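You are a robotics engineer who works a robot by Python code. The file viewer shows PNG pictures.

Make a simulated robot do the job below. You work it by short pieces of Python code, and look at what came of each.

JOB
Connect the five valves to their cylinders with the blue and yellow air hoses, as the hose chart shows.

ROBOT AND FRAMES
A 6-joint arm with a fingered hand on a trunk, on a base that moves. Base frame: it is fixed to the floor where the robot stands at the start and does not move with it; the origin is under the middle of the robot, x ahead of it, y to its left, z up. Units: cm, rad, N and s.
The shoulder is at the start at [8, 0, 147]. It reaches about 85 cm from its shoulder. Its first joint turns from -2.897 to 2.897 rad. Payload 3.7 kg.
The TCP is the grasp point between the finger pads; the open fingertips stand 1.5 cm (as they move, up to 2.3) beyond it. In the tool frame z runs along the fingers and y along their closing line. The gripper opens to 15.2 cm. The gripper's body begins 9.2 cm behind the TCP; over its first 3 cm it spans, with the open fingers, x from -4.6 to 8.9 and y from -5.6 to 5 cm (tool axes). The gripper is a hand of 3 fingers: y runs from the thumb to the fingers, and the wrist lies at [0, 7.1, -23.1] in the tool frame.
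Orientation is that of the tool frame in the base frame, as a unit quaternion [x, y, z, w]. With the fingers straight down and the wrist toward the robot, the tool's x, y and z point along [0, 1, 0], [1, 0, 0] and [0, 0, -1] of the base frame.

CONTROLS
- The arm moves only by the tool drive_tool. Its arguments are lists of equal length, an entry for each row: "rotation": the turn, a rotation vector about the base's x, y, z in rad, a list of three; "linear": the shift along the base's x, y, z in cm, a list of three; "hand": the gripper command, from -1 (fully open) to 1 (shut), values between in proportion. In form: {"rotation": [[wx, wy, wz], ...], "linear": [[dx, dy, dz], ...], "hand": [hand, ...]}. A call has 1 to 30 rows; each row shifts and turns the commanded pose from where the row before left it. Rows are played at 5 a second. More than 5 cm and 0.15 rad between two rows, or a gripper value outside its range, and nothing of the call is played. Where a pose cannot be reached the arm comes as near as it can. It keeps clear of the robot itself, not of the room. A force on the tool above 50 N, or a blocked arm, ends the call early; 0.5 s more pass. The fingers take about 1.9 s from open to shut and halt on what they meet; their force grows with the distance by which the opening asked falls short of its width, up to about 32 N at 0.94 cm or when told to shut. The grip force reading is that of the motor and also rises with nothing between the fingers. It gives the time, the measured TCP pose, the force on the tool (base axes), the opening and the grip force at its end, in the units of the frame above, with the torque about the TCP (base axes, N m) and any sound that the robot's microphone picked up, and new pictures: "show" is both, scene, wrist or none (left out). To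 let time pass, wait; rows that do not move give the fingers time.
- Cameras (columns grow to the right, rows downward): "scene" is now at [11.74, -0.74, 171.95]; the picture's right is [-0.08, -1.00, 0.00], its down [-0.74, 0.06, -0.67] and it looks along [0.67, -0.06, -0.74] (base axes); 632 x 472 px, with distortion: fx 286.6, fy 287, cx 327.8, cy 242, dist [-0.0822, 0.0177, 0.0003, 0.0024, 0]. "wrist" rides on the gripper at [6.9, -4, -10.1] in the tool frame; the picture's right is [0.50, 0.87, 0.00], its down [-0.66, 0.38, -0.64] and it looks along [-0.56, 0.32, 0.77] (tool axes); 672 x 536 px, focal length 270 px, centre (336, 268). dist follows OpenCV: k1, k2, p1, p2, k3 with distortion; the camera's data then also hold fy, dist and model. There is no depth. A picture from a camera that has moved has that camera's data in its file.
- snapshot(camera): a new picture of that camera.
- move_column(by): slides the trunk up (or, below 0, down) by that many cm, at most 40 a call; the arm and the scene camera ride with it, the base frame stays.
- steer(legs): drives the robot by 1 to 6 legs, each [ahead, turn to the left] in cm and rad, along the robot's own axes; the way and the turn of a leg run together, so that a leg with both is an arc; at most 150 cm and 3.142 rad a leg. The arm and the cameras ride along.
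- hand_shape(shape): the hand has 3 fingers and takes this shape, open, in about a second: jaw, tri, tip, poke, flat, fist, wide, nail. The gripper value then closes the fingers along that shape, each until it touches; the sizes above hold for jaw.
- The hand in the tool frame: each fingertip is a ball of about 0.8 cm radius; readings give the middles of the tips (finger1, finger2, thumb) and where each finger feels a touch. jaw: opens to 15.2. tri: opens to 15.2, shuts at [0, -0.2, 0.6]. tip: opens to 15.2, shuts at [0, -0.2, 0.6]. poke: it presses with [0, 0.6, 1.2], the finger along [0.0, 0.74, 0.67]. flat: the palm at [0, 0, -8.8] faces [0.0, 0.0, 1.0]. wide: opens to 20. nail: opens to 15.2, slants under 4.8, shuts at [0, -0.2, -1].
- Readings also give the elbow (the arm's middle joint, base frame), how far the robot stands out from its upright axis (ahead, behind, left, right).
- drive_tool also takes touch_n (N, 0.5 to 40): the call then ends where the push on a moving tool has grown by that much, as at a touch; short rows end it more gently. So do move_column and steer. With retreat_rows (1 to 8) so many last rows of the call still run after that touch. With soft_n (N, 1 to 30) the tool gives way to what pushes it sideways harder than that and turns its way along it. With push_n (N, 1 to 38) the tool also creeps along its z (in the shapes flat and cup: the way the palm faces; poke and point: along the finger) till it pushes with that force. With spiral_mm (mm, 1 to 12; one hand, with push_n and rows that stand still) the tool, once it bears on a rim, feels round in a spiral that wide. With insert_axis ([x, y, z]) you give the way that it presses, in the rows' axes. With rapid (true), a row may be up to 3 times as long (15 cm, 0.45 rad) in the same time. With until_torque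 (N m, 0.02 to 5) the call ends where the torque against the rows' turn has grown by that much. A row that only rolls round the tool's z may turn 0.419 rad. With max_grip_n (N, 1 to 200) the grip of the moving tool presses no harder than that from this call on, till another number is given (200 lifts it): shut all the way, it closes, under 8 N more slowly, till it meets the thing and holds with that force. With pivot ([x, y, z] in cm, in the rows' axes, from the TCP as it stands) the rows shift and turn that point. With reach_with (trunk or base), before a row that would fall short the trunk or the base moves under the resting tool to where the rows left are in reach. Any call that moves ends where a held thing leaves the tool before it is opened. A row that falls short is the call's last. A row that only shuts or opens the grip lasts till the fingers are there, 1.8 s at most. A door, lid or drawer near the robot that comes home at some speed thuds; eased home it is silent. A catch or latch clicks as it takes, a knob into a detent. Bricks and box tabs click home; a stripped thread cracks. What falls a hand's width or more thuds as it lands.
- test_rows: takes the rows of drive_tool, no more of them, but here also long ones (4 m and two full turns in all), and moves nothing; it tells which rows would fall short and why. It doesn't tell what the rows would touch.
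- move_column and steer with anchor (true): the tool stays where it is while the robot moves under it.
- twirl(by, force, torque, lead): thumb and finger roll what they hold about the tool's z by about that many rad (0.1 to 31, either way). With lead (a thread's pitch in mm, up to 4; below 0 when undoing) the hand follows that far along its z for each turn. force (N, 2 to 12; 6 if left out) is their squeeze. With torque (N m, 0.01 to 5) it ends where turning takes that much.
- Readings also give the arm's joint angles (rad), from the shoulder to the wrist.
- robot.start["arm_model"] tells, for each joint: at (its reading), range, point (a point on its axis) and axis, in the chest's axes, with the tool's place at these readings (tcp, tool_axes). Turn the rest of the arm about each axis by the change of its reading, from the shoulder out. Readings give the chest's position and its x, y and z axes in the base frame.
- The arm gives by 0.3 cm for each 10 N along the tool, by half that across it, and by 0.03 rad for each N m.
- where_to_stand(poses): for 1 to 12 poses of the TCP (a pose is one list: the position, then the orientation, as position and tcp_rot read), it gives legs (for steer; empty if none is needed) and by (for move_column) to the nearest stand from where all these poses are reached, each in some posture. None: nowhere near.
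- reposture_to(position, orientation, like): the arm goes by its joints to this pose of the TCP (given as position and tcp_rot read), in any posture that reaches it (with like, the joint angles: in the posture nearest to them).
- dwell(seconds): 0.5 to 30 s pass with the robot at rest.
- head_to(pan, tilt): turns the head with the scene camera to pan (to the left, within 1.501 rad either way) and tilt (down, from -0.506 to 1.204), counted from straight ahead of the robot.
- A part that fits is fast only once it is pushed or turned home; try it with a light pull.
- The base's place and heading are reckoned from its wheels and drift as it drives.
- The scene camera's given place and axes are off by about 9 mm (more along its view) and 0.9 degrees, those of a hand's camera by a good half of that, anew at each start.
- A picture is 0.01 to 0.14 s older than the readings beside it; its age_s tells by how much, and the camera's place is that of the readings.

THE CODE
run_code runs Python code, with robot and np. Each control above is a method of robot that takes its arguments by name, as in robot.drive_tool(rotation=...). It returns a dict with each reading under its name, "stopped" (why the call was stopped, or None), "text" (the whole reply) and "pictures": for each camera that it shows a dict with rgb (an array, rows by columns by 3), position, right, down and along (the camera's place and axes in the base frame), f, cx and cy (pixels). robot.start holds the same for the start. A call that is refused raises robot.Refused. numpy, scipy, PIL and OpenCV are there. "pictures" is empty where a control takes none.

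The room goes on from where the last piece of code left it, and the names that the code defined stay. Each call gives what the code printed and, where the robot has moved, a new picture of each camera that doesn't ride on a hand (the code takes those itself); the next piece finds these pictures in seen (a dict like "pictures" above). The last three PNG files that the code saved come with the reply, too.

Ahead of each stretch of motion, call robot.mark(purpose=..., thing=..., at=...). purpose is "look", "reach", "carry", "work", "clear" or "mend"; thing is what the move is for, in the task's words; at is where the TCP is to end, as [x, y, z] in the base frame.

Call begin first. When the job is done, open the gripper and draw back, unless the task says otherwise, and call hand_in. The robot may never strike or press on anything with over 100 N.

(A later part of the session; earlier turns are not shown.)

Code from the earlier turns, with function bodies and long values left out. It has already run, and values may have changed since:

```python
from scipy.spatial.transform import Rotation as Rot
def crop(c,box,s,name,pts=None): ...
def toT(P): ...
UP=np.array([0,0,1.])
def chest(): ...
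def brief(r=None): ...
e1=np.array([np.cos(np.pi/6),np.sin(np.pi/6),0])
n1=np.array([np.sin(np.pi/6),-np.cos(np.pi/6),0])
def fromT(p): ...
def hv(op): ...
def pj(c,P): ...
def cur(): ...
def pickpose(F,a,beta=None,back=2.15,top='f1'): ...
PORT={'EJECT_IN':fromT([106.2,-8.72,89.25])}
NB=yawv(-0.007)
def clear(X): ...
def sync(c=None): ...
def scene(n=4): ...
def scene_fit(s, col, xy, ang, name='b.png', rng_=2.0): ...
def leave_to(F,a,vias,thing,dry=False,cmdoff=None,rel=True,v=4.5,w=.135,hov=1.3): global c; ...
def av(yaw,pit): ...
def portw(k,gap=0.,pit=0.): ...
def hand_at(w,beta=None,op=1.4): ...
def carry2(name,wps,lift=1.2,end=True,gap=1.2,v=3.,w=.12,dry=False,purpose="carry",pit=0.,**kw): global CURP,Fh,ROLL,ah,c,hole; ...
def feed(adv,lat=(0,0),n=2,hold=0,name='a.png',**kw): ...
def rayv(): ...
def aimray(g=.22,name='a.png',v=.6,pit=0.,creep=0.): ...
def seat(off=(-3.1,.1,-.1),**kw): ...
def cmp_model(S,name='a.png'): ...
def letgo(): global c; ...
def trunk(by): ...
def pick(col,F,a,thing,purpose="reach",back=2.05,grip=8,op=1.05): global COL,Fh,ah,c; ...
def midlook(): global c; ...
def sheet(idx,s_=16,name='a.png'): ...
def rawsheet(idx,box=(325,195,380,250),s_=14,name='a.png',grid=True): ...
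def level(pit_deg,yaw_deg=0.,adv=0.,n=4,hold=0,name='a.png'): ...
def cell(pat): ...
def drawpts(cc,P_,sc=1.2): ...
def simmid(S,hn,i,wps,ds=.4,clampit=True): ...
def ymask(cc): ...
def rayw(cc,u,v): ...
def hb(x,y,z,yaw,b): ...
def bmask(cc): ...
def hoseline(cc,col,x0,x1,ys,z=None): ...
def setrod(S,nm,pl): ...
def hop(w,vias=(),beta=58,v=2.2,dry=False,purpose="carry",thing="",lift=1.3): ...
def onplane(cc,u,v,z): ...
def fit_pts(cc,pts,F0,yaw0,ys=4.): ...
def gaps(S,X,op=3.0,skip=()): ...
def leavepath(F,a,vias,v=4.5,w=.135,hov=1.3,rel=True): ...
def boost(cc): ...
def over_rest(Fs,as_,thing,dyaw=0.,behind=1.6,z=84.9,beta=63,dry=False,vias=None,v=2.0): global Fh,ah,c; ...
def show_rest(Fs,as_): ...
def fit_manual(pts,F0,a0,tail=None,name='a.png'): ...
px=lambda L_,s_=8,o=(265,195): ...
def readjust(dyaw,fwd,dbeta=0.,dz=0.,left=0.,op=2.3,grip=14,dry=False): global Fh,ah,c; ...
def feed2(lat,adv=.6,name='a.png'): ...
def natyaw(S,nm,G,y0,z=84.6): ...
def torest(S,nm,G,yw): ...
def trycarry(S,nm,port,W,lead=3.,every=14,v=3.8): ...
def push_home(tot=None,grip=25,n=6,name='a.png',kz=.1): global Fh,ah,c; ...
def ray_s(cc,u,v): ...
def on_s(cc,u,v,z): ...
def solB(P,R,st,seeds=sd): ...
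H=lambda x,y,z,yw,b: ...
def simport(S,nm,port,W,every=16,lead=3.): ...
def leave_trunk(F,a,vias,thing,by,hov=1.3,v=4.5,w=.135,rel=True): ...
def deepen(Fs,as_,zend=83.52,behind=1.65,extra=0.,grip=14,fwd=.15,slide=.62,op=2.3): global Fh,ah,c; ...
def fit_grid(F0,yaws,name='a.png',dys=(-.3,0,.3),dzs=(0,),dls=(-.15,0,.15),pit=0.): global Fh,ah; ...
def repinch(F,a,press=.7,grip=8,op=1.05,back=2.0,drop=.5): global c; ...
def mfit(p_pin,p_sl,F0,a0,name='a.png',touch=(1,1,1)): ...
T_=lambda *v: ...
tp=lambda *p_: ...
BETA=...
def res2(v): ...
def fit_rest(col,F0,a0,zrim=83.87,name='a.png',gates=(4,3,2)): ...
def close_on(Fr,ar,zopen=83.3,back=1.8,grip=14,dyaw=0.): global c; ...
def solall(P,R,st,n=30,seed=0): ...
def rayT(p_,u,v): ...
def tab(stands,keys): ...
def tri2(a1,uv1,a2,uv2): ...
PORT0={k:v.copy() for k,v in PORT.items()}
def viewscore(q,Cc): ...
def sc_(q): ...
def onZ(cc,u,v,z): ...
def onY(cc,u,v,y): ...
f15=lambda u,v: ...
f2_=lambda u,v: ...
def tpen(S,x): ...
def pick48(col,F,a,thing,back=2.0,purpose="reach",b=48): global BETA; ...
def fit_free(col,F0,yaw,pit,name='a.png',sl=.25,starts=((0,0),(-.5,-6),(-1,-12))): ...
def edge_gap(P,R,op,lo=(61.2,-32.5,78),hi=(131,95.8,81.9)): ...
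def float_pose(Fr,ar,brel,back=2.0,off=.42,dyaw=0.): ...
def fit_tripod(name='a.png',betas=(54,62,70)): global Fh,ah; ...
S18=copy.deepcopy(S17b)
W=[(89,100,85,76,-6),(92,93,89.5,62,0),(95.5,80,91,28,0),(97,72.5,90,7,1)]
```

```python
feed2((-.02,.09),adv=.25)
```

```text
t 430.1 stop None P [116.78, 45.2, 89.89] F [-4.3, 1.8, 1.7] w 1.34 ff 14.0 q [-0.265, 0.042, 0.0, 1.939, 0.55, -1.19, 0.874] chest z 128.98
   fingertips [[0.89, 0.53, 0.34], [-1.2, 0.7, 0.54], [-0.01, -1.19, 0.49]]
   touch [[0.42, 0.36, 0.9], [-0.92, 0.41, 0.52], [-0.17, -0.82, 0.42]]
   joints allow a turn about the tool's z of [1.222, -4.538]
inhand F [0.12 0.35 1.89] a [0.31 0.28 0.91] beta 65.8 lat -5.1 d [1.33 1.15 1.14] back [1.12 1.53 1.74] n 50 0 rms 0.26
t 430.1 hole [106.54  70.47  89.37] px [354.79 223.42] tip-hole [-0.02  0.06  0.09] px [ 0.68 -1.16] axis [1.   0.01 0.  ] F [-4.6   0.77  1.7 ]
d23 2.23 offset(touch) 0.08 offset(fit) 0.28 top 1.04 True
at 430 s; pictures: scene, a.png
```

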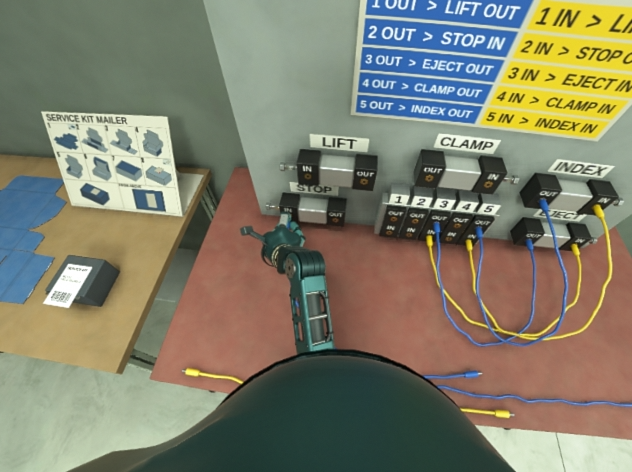

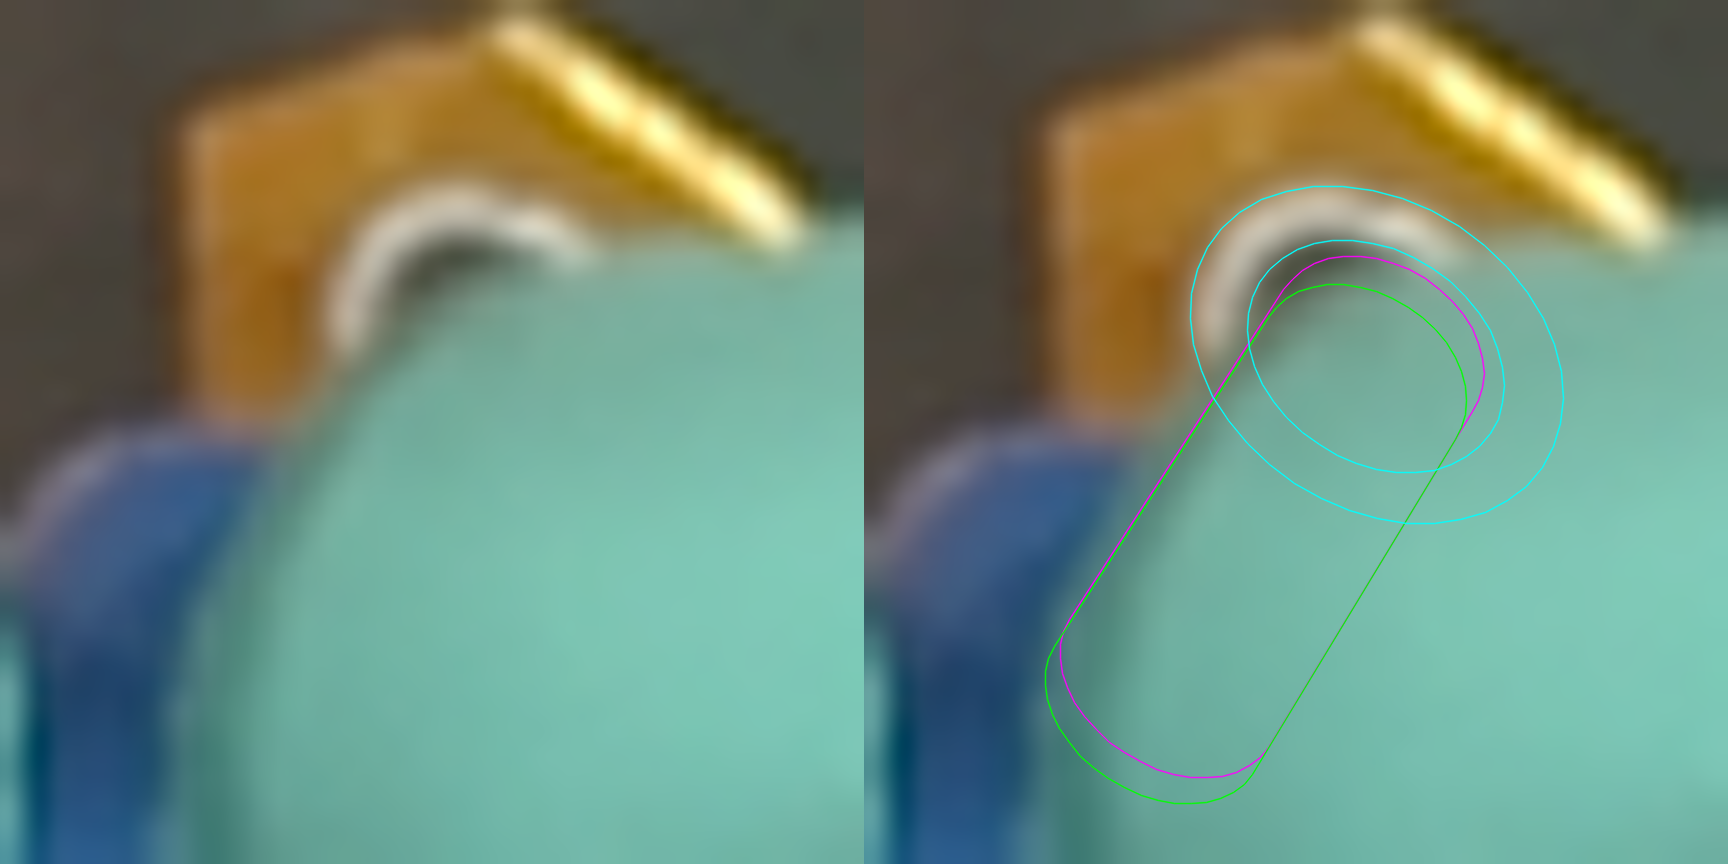

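```python
feed(.3,(-.02,.02),n=3,hold=2)
```

```text
t 431.6 stop None P [117.21, 45.04, 89.94] F [-2.8, 1.1, 2.1] w 1.38 ff 13.9 q [-0.262, 0.054, 0.0, 1.927, 0.552, -1.192, 0.871] chest z 128.98
   mean force [-3.31, 1.7, 1.57]
   fingertips [[0.89, 0.44, 0.49], [-1.2, 0.7, 0.54], [-0.01, -1.3, 0.5]]
   touch [[0.46, 0.38, 0.93], [-0.87, 0.42, 0.51], [-0.28, -0.85, 0.42]]
   joints allow a turn about the tool's z of [1.222, -4.538]
inhand F [0.15 0.33 1.85] a [0.3  0.28 0.91] beta 66.5 lat -5.6 d [1.2  1.21 1.22] back [0.99 1.49 1.74] n 51 0 rms 0.27
t 431.6 hole [106.54  70.45  89.33] px [350.25 228.74] tip-hole [0.42 0.08 0.19] px [ 5.06 -6.51] axis [ 1.    0.   -0.01] F [-3.61  0.9   1.57]
d23 2.33 offset(touch) 0.08 offset(fit) 0.36 top 0.99 True
at 432 s; pictures: scene, a.png
```

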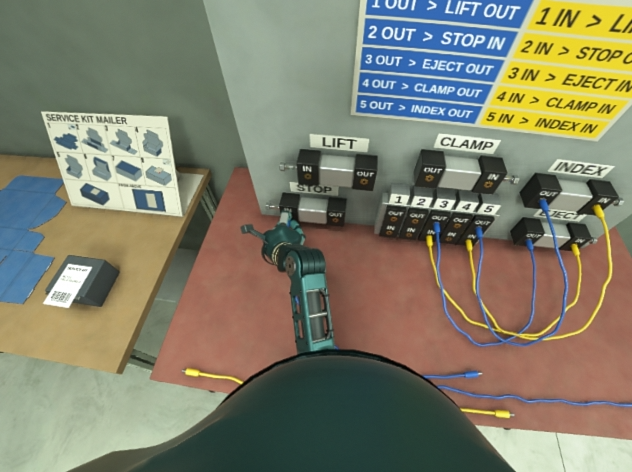

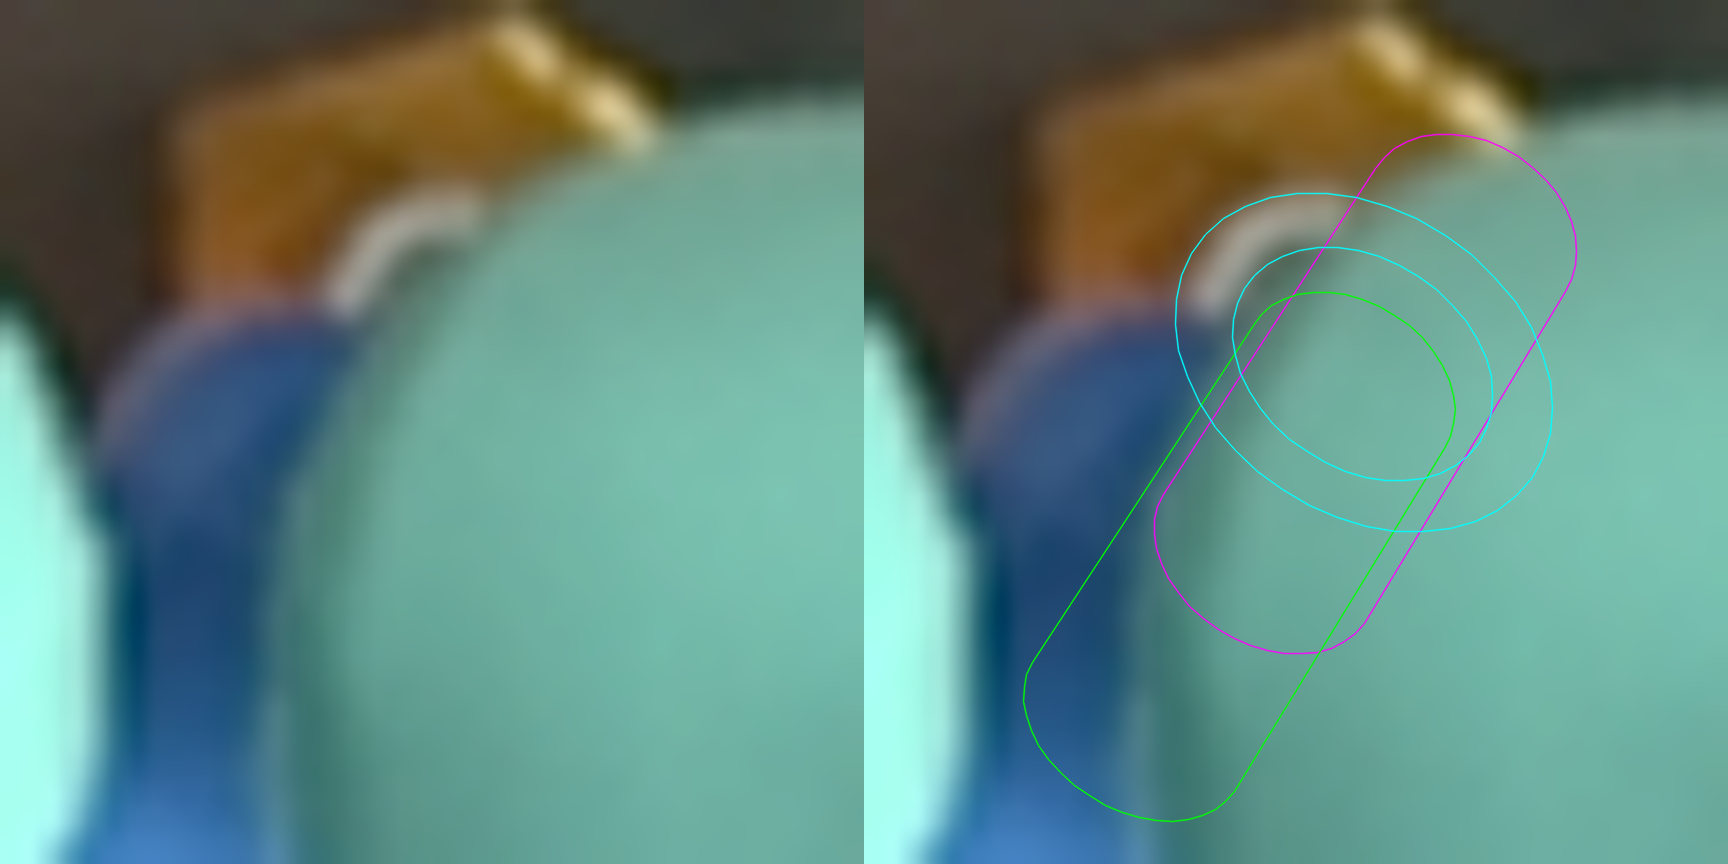

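```python
push_home(tot=1.7,kz=.1)
```

```text
travel 1.7
t 433.7 stop None P [118.13, 44.91, 90.01] F [-18.9, 3.0, 2.8] w 1.5 ff 24.9 q [-0.255, 0.089, 0.0, 1.89, 0.555, -1.199, 0.871] chest z 128.89
   mean force [-19.13, 2.73, 3.93]
   fingertips [[0.76, 0.49, 0.26], [-1.2, 0.7, 0.54], [0.07, -1.22, 0.41]]
   touch [[0.36, 0.52, 1.08], [-0.93, 0.42, 0.4], [-0.19, -0.78, 0.38]]
   joints allow a turn about the tool's z of [1.396, -4.538]
   heard snap
inhand F [0.05 0.3  1.7 ] a [0.28 0.29 0.92] beta 67.1 lat -6.1 d [1.22 1.17 1.18] back [1.07 1.3  1.61] n 42 0 rms 0.31
tip-hole [1.12 0.05 0.23] axis [ 1.   -0.01 -0.03] F [-19.25  -1.7    3.93] HEARD snap
t 435.0 stop None P [117.78, 44.86, 90.13] F [7.8, -1.4, 1.1] w 1.43 ff 25.4 q [-0.265, 0.065, 0.0, 1.918, 0.545, -1.183, 0.874] chest z 128.82
   mean force [7.96, -1.26, 1.4]
   fingertips [[0.85, 0.31, 0.3], [-1.2, 0.7, 0.54], [-0.02, -1.21, 0.44]]
   touch [[0.38, 0.4, 1.0], [-0.95, 0.37, 0.54], [-0.24, -0.7, 0.36]]
   joints allow a turn about the tool's z of [1.222, -4.538]
pull [8.04 0.59 1.4 ] moved [-0.26  0.01 -0.01]
at 435 s; pictures: scene, a.png
```

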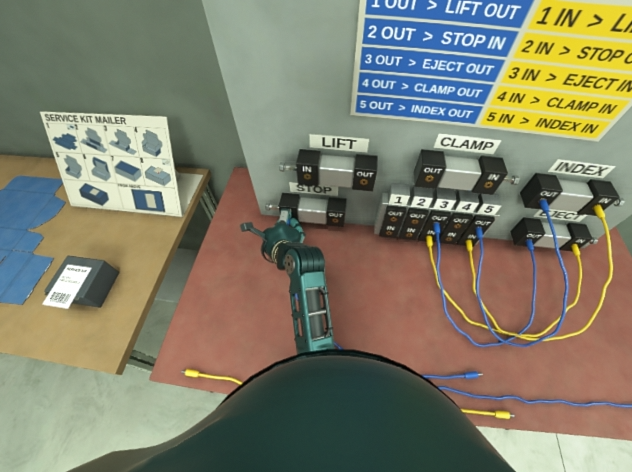

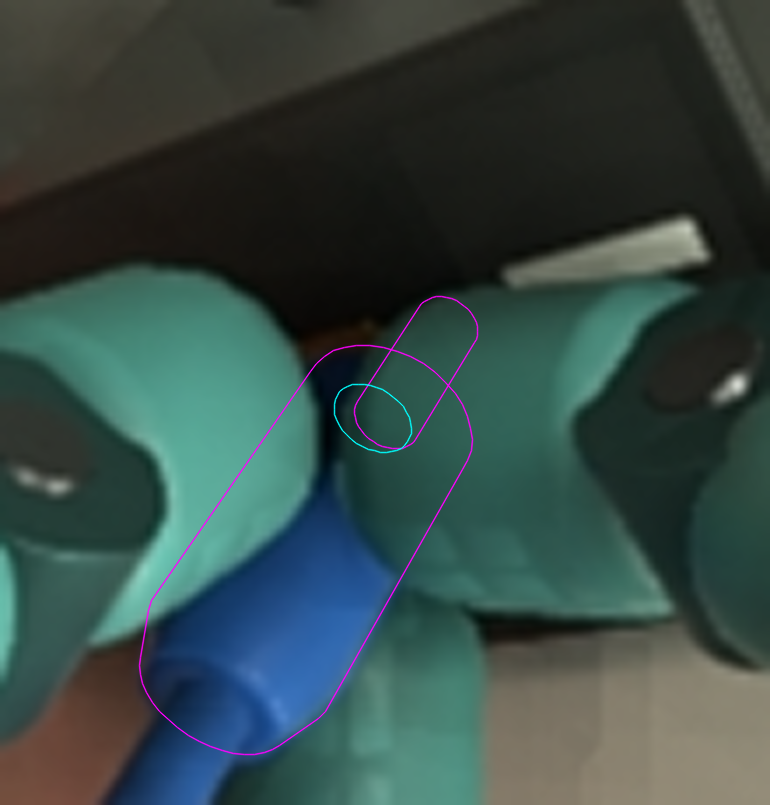

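```python
for k in PORT: PORT[k]=PORT0[k]+fromT([-.37,.85,.1])
s=scene(); FY3L,aY3L=scene_fit(s,'Y',(65,87.2),89,name=None); FB3R,aB3R=scene_fit(s,'B',(73,20.5),-85,name=None,rng_=3)
Fp,ap=fromT([65,103.2,79.2]),fromT(av(90,-24))
for h in (136,139,142,145):
    print(h,solB(*H(65,85.3,82.9,89,48),(47.4,54.2,h)),solB(*float_pose(Fp,ap,54),(47.4,54.2,h)),solB(*hand_at(portw('STOP_OUT',0),beta=np.radians(66)),(47.4,54.2,h)))
print([edge_gap(*float_pose(Fp,ap,b),2.5) for b in (50,54,58)])
cmp_model(S18,'a.png'); crop(s,(140,190,632,440),3,'a.png',pj(s,np.array([fromT(p_) for p_ in S18.x])))
```

```text
scene plug [64.98 87.1 ] 88.4 cost 0.016
scene plug [71.82 21.32] -80.7 cost 0.019
136 [-0.81 -0.22  1.92  0.73 -1.79  0.18] [-1.19  0.37  1.21  0.59 -1.69  0.54] [ 0.1  -0.06  1.81  0.72 -1.16  0.5 ]
139 [-0.81 -0.21  1.8   0.71 -1.7   0.1 ] [-1.19  0.39  1.06  0.59 -1.58  0.47] [ 0.1  -0.06  1.69  0.76 -1.07  0.42]
142 [-0.81 -0.2   1.68  0.71 -1.62  0.03] [-1.19  0.44  0.87  0.59 -1.46  0.39] [ 0.1  -0.05  1.57  0.81 -0.99  0.32]
145 [-0.81 -0.17  1.54  0.71 -1.53 -0.04] [-1.19  0.53  0.57  0.62 -1.29  0.27] [ 0.1  -0.03  1.43  0.87 -0.91  0.22]
[(np.float64(0.96), 13), (np.float64(0.61), 13), (np.float64(0.27), 13)]
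at 435 s; pictures: a.png
```

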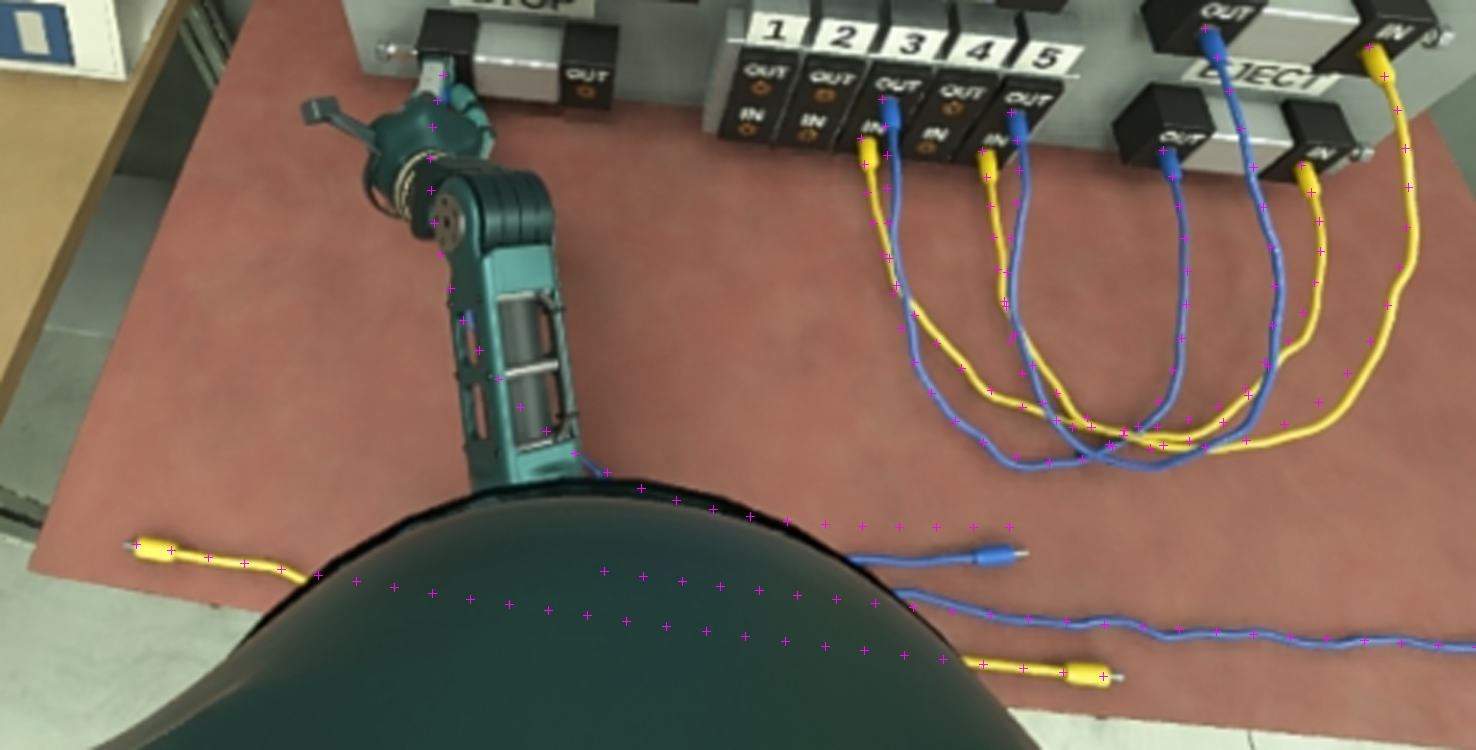

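```python
import inspect,types
fs=[k for k,v in globals().items() if isinstance(v,types.FunctionType)]
print(len(fs)); print(fs)
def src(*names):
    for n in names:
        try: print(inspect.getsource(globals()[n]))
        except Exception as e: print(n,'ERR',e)
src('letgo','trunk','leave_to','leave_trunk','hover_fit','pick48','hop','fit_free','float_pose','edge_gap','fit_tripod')
```

```text
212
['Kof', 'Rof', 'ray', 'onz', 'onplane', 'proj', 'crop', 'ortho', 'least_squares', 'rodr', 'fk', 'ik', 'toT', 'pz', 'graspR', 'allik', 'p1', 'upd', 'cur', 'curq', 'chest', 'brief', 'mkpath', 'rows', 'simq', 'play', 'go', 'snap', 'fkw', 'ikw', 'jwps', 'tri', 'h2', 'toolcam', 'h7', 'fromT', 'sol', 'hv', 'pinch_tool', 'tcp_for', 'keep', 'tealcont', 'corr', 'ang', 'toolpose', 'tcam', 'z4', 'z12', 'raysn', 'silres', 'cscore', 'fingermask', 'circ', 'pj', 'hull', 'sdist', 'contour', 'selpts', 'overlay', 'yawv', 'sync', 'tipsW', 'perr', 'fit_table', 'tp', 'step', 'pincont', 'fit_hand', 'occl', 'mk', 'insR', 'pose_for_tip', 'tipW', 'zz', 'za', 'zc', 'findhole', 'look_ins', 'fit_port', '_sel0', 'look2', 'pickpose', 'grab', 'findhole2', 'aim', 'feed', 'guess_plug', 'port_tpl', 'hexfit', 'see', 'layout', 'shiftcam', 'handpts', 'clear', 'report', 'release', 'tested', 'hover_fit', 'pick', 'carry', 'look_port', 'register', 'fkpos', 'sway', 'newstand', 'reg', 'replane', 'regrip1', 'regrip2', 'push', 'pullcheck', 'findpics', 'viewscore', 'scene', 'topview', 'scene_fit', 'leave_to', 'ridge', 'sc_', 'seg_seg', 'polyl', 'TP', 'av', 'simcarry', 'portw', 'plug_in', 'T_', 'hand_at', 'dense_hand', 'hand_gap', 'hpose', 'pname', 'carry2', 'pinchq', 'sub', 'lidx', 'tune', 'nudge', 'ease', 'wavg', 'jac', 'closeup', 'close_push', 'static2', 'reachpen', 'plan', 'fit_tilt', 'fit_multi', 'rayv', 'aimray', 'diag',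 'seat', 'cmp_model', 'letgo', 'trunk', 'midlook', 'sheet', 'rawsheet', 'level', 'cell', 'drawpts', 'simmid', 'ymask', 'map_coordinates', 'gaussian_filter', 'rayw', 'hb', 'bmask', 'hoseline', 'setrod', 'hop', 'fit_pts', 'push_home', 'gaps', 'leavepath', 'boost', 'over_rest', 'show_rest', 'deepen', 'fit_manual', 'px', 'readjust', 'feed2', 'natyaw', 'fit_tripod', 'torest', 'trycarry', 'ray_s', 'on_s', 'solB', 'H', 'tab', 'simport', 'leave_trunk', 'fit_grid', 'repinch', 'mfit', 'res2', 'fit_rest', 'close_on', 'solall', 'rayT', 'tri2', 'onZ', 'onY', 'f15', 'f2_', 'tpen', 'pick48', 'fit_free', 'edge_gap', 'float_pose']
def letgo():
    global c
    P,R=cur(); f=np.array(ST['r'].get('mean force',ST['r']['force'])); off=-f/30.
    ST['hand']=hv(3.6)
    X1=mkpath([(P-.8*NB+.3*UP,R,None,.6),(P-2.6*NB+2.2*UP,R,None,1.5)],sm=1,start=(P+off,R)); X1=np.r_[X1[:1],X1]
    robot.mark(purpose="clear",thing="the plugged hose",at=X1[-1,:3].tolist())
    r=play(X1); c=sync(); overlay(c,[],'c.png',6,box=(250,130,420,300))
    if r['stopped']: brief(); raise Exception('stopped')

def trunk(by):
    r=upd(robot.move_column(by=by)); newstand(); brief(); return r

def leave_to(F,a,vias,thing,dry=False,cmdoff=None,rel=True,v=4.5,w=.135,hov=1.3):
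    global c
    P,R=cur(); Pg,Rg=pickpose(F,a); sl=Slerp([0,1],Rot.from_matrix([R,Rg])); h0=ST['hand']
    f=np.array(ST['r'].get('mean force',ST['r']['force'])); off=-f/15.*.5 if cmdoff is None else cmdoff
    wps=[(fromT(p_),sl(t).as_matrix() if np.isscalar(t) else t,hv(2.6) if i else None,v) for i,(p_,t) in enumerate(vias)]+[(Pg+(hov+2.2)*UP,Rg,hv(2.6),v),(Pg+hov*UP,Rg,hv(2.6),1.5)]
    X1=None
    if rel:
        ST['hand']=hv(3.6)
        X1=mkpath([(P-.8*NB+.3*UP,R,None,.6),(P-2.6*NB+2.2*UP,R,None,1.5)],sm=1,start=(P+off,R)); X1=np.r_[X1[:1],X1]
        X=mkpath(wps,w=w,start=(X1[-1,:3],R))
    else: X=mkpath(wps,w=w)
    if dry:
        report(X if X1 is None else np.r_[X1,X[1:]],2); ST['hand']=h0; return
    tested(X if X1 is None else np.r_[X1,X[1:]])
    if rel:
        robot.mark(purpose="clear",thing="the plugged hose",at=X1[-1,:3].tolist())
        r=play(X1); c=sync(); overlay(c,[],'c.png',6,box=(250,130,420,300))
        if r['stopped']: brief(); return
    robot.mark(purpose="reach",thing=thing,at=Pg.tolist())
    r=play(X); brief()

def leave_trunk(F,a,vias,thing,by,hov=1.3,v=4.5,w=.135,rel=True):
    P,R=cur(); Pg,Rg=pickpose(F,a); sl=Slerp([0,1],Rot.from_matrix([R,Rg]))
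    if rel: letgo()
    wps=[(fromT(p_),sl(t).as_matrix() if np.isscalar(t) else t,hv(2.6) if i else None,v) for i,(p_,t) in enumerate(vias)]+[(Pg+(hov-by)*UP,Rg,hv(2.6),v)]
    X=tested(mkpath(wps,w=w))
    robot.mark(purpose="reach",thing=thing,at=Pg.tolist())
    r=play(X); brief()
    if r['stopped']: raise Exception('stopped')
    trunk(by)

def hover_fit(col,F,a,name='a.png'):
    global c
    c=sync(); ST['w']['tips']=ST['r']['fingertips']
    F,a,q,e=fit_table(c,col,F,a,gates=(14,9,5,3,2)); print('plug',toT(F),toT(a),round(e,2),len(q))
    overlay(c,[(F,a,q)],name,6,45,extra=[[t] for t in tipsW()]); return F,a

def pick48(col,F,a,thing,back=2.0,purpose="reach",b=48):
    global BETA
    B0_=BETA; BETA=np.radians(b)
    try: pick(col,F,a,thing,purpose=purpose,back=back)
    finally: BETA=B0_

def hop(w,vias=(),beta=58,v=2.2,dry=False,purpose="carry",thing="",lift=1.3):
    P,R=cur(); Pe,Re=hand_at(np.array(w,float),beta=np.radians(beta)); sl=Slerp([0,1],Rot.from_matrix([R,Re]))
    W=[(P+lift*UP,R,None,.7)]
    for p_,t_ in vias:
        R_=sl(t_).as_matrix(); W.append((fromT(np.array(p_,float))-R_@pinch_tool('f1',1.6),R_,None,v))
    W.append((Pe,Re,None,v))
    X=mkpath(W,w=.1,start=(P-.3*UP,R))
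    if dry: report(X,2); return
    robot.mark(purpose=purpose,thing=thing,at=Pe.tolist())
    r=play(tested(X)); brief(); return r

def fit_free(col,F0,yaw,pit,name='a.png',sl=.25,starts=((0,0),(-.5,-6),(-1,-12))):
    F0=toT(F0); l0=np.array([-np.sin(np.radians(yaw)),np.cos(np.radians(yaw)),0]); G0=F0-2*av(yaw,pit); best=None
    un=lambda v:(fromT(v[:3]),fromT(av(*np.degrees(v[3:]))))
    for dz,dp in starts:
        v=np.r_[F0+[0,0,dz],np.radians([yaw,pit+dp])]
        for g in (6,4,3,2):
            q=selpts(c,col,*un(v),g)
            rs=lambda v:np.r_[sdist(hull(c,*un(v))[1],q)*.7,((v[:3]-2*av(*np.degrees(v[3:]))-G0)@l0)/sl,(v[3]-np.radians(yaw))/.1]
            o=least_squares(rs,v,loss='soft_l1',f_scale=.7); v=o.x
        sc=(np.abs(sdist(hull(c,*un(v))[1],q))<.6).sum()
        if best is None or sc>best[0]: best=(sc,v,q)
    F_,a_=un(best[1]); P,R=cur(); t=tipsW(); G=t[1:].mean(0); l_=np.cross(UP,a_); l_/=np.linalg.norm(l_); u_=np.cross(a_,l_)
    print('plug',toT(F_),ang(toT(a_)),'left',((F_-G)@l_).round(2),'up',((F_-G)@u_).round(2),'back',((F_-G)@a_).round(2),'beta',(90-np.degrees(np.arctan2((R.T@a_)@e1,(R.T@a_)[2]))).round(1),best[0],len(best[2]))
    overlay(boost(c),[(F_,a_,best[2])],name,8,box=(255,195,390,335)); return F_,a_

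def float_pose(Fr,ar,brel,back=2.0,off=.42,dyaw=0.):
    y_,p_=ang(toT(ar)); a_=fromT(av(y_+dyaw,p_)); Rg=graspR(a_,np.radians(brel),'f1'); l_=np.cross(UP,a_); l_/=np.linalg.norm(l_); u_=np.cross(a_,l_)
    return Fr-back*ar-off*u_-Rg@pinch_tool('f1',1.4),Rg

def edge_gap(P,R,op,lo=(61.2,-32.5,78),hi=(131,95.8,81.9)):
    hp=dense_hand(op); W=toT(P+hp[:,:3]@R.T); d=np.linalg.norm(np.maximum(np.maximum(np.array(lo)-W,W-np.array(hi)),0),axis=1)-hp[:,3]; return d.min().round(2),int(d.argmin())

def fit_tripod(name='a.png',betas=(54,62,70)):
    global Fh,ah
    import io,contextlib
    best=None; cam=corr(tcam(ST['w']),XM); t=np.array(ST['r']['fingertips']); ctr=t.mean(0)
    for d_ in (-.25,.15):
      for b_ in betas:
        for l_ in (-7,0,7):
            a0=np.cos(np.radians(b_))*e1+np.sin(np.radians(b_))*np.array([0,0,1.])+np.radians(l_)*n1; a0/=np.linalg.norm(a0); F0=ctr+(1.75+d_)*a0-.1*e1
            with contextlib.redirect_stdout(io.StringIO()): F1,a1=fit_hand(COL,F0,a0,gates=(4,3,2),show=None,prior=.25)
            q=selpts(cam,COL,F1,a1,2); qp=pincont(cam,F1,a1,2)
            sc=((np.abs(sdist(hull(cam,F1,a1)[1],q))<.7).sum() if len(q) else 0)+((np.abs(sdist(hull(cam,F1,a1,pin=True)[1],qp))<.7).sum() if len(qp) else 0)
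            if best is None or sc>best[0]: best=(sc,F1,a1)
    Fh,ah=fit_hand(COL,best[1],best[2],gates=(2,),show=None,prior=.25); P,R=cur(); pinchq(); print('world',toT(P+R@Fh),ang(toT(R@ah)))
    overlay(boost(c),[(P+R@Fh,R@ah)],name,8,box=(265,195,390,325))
at 435 s; pictures: none, as the robot has not moved
```

```python
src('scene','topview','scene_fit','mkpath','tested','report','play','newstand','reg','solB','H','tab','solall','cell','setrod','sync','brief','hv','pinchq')
s=scene()
from PIL import Image
Image.fromarray(s['rgb']).resize((1264,944),Image.LANCZOS).save('s.png')
c=sync(); Image.fromarray(c['rgb']).save('w.png'); brief()
```

```text
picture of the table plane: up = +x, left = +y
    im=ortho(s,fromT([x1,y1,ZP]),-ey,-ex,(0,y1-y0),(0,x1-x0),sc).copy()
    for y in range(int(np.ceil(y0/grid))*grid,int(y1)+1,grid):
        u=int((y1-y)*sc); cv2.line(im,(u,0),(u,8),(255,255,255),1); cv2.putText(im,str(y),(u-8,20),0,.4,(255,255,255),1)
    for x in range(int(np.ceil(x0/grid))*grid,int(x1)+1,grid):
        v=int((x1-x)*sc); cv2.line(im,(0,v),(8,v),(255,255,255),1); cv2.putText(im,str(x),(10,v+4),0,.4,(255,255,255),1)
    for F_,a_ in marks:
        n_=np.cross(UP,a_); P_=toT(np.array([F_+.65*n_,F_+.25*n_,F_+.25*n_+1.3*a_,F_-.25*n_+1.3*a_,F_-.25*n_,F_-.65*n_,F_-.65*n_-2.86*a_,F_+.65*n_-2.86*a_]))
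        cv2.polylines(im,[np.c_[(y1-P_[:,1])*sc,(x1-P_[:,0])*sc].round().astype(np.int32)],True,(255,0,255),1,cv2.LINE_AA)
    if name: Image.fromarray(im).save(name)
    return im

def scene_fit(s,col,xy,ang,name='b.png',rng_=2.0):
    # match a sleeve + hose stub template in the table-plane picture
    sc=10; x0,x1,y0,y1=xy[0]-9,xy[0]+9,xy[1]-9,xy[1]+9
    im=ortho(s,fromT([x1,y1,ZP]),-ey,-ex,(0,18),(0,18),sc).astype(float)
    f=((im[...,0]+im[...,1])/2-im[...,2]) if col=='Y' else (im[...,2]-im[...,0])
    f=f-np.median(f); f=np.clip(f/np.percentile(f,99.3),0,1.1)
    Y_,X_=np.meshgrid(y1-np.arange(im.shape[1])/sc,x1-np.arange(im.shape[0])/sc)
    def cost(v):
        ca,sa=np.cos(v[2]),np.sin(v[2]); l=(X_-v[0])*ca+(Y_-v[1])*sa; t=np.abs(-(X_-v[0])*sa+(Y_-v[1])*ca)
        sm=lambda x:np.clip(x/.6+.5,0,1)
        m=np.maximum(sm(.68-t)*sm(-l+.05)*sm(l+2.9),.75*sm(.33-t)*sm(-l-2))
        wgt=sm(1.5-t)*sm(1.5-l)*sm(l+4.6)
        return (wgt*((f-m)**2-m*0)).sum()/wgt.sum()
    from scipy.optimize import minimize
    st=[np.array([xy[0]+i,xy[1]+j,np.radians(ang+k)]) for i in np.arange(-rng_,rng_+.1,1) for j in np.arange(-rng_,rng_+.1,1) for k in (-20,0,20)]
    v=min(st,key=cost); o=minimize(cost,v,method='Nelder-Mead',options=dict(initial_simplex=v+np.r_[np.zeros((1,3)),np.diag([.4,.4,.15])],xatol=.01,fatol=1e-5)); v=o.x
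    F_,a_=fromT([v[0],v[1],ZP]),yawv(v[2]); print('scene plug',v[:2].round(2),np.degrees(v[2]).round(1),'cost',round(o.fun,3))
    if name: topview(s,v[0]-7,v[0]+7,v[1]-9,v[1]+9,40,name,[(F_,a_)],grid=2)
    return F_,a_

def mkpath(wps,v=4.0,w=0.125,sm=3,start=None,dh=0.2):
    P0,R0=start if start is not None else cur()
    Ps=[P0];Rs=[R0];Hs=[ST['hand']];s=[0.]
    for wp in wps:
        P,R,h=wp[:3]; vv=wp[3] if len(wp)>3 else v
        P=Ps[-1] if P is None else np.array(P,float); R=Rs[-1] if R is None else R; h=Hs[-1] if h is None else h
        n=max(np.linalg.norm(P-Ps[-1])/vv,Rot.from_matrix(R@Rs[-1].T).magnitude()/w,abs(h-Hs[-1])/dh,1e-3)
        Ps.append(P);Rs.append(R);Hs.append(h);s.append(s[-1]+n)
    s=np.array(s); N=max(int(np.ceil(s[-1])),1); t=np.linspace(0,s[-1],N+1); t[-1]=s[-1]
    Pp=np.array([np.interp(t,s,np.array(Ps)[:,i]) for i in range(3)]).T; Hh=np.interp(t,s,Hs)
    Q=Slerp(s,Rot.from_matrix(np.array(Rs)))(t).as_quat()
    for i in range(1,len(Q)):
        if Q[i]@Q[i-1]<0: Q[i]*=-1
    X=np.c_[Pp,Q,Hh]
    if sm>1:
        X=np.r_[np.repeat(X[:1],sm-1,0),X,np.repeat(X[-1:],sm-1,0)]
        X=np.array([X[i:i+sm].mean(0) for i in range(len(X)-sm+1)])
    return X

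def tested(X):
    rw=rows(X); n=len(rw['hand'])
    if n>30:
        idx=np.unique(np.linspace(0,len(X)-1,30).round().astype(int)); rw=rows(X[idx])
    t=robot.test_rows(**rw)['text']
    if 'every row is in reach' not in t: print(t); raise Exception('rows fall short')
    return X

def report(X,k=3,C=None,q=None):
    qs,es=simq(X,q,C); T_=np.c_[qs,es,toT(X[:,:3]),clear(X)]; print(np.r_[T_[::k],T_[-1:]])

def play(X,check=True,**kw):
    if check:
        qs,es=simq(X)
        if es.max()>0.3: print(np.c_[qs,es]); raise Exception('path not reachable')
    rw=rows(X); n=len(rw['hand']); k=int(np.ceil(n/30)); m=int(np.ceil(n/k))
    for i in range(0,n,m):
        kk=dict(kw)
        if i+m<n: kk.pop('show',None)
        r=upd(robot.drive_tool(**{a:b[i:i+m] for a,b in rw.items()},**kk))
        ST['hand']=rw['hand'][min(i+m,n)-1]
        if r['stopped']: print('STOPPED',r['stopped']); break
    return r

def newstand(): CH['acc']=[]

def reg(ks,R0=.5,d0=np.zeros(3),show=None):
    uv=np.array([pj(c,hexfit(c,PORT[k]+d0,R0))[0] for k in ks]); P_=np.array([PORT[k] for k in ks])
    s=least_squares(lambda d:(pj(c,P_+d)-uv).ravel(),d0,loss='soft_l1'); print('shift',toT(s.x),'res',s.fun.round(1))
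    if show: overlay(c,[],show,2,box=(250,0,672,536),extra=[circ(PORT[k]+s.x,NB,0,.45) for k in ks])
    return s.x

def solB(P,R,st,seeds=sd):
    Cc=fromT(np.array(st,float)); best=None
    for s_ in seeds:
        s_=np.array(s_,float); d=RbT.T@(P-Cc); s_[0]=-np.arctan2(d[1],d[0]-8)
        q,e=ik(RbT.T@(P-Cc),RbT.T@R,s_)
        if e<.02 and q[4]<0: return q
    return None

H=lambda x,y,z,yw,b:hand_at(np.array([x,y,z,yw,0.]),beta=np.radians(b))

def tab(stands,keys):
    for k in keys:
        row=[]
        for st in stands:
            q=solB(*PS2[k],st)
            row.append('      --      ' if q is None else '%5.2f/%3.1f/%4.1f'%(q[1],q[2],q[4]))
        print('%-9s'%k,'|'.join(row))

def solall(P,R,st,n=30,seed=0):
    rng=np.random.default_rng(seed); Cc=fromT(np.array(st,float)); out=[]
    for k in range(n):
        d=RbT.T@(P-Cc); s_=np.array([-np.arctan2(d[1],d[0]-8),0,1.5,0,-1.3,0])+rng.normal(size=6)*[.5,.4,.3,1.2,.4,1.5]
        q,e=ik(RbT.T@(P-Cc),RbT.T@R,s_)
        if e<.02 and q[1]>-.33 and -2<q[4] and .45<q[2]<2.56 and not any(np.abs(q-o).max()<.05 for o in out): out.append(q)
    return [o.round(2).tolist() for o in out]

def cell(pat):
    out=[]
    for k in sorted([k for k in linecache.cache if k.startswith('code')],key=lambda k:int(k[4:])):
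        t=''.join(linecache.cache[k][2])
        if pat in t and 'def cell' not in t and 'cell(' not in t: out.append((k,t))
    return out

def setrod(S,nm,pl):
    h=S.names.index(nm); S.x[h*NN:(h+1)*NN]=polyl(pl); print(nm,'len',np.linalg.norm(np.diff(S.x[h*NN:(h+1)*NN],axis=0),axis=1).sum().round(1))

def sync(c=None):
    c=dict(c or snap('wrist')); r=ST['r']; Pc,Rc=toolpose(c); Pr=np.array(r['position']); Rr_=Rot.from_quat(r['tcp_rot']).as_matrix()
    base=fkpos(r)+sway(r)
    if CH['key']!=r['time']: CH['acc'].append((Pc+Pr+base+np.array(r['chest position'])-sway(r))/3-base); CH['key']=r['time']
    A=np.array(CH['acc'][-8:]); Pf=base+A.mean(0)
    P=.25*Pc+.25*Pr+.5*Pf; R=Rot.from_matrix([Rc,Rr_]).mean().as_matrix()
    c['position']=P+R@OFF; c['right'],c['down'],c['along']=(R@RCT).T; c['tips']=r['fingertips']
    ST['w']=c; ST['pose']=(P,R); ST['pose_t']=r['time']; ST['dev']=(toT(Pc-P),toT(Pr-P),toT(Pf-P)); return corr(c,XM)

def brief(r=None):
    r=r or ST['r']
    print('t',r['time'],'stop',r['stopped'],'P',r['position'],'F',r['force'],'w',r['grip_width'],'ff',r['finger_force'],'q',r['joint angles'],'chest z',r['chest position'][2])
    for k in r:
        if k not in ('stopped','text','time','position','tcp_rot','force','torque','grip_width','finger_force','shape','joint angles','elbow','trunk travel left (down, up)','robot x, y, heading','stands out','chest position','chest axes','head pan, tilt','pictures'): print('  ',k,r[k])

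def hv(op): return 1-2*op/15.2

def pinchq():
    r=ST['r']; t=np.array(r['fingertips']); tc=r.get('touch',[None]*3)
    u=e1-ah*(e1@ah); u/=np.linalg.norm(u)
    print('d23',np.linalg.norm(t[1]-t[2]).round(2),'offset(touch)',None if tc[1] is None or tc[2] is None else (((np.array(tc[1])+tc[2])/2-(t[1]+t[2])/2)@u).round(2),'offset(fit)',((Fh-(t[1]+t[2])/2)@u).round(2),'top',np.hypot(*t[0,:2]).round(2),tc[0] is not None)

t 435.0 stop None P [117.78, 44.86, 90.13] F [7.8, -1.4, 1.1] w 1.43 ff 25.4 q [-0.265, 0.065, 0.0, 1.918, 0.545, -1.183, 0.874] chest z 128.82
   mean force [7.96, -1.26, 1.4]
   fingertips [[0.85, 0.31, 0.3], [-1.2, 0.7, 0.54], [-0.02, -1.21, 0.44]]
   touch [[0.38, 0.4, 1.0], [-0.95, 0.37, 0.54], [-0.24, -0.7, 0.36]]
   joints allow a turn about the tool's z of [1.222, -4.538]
at 435 s; pictures: s.png, w.png
```

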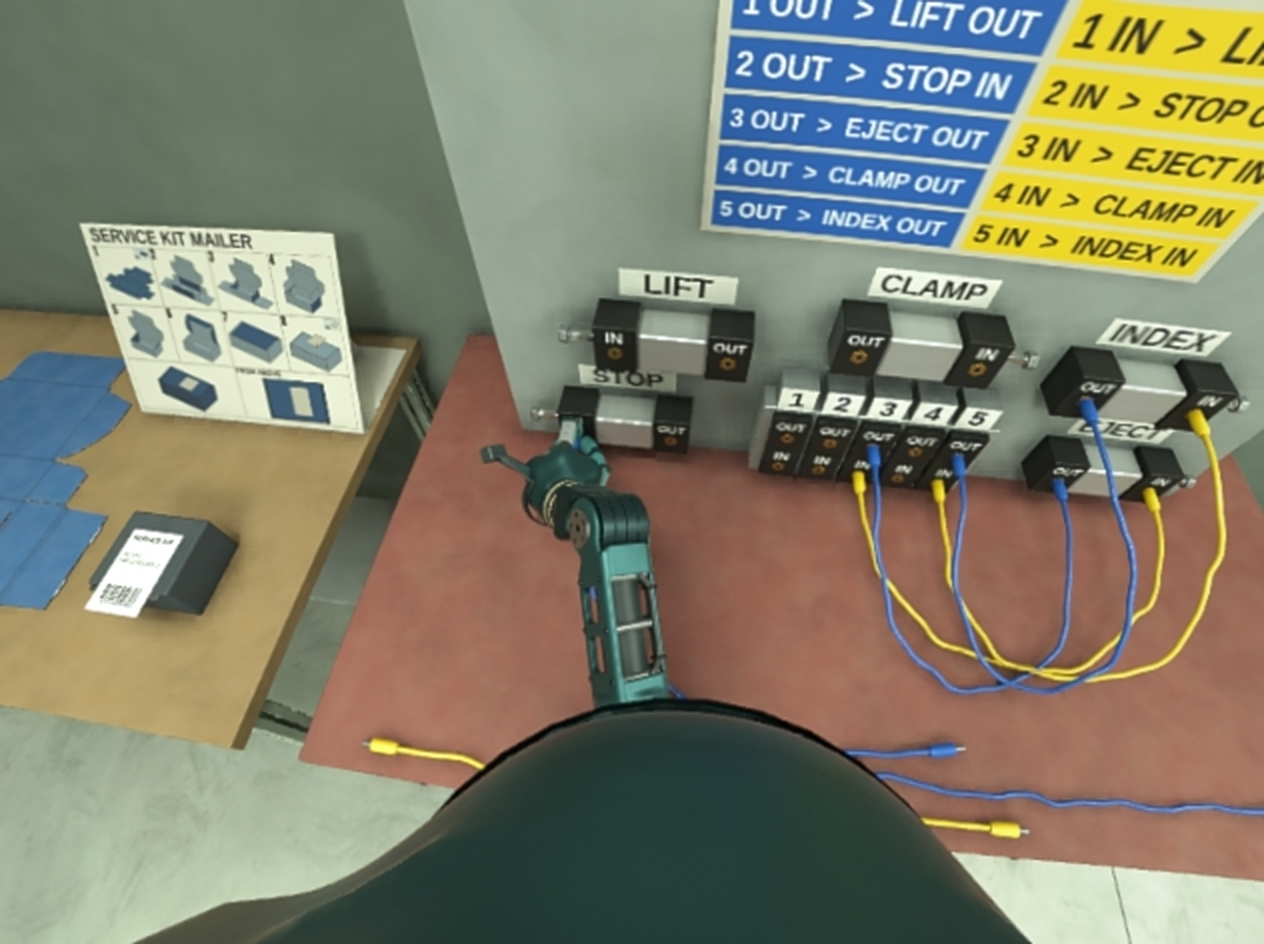

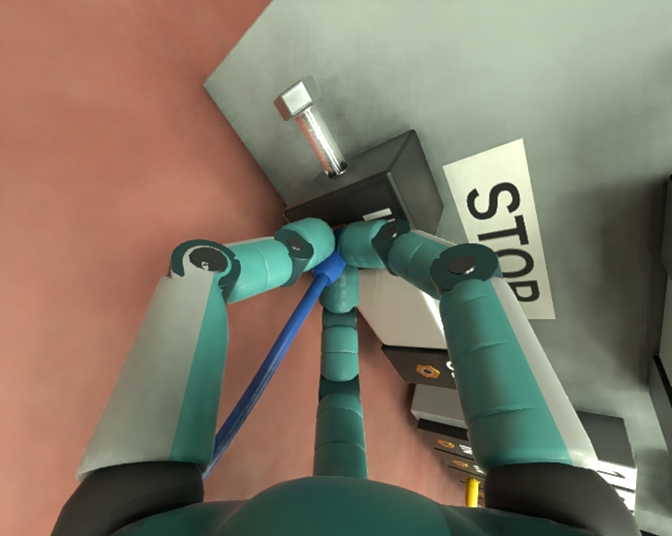

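```python
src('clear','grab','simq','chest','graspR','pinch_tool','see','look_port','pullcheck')
P,R=cur(); P1=P-2.6*NB+2.2*UP
X=np.array([np.r_[P1+z*UP,Rot.from_matrix(R).as_quat(),hv(3.6)] for z in (0,2,4,6,8,10)])
print(clear(X)); print(toT(P),e1,n1,BETA)
for h in (136,139,142):
    print(h,solB(*H(65,85.1,82.9,89,48),(47.1,53.9,h)),solB(*H(65,101.3,82.2,90,44),(47.1,53.9,h)),solB(*float_pose(Fp,ap,54),(47.1,53.9,h)),solB(*hand_at(portw('STOP_OUT',0),beta=np.radians(66)),(47.1,53.9,h)))
```

```text
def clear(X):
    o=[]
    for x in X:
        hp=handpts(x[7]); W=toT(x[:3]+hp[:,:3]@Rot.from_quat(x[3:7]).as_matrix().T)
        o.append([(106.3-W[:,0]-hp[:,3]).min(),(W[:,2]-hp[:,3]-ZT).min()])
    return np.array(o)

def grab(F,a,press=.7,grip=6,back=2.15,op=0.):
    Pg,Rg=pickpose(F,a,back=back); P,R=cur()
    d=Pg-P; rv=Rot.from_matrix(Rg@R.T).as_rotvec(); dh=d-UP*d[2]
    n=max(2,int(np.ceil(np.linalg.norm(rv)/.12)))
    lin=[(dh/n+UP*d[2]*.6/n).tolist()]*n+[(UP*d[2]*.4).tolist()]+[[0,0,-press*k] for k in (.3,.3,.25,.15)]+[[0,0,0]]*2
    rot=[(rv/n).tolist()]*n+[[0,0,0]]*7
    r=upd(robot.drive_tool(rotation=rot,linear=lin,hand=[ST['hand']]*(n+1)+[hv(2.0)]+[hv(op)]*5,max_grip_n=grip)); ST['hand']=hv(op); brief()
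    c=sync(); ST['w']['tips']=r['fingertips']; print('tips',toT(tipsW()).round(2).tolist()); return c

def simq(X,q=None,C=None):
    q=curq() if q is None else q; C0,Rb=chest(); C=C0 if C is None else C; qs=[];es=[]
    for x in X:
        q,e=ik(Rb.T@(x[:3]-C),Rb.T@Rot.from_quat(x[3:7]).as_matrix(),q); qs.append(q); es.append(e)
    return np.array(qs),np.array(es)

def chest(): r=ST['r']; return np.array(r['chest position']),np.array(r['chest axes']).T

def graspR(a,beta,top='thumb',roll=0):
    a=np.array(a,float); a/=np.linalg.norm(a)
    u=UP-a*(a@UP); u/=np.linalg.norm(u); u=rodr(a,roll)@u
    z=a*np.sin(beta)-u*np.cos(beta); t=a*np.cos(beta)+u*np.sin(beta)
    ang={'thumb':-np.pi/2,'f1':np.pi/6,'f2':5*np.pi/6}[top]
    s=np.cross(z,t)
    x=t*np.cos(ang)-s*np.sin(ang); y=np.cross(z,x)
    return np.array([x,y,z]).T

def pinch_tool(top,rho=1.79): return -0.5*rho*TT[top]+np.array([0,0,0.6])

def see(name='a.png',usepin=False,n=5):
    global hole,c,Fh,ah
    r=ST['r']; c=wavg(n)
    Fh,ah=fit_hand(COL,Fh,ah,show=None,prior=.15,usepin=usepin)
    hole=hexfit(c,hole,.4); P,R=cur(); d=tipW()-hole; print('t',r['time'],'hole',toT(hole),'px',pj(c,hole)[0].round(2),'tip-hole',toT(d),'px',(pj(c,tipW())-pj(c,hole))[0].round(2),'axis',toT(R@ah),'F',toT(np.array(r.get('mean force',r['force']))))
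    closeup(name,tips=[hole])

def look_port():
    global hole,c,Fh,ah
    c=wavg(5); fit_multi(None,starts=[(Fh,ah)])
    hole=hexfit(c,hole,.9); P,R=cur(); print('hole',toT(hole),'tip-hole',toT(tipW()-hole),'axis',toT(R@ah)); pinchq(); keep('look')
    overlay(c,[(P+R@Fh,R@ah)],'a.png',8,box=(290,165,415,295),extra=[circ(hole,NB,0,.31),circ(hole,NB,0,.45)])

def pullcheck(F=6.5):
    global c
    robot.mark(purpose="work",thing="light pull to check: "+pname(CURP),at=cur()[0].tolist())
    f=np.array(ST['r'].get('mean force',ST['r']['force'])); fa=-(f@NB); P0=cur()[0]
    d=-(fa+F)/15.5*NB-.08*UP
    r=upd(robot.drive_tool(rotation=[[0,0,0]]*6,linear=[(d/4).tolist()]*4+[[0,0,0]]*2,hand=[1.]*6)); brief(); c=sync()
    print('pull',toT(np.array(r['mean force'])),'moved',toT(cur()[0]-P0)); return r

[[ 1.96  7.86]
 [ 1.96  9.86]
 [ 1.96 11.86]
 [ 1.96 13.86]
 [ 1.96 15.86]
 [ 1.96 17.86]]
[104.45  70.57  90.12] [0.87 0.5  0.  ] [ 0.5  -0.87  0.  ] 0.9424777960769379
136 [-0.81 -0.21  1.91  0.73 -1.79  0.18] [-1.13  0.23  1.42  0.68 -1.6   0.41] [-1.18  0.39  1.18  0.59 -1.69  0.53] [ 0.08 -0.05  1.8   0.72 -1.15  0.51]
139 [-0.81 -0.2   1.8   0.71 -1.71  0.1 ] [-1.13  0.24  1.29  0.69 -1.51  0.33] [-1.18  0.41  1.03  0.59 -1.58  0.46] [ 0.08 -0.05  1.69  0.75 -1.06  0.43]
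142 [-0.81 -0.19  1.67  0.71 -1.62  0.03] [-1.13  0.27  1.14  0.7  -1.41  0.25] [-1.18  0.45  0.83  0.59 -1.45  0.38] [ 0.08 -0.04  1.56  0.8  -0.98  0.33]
at 435 s; pictures: none, as the robot has not moved
```

```python
letgo()
robot.mark(purpose="reach",thing="the left plug of the yellow hose for STOP OUT",at=pickpose(FY3L,aY3L)[0].tolist())
trunk(10); C,Rb=chest()
leave_to(FY3L,aY3L,[((94,74,100),.12),((78,84,95),.6)],"the left plug of the yellow hose for STOP OUT",rel=False,dry=True)
```

```text
t 439.9 stop None P [115.09, 45.47, 102.15] F [0.0, 0.3, 0.6] w 3.66 ff 0.0 q [-0.29, 0.017, 0.0, 2.063, 0.506, -1.264, 0.953] chest z 138.87
   fingertips [[2.31, 1.26, 0.64], [-2.27, 1.19, 0.56], [0.0, -2.6, 0.57]]
[[ -0.29   0.02   2.07   0.51  -1.27   0.95   0.   101.63  70.59 102.18   2.15  17.75]
 [ -0.33  -0.07   2.13   0.54  -1.28   0.9    0.    97.69  72.37 101.05   6.09  16.67]
 [ -0.4   -0.2    2.19   0.62  -1.33   0.76   0.    90.72  76.05  98.97  13.17  14.77]
 [ -0.48  -0.25   2.19   0.7   -1.43   0.6    0.    84.61  79.87  97.07  19.53  12.94]
 [ -0.57  -0.26   2.15   0.75  -1.53   0.46   0.    78.52  83.22  94.95  25.35  10.88]
 [ -0.63  -0.28   2.07   0.79  -1.64   0.28   0.    72.5   84.39  91.88  29.05   7.84]
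 [ -0.71  -0.28   1.97   0.79  -1.71   0.11   0.    66.97  84.79  88.51  29.84   4.5 ]
 [ -0.75  -0.26   1.86   0.78  -1.69   0.02   0.    64.92  84.94  85.88  30.21   1.88]
 [ -0.75  -0.26   1.84   0.78  -1.68   0.     0.    64.92  84.94  85.38  30.21   1.38]]
at 440 s; pictures: scene, c.png
```

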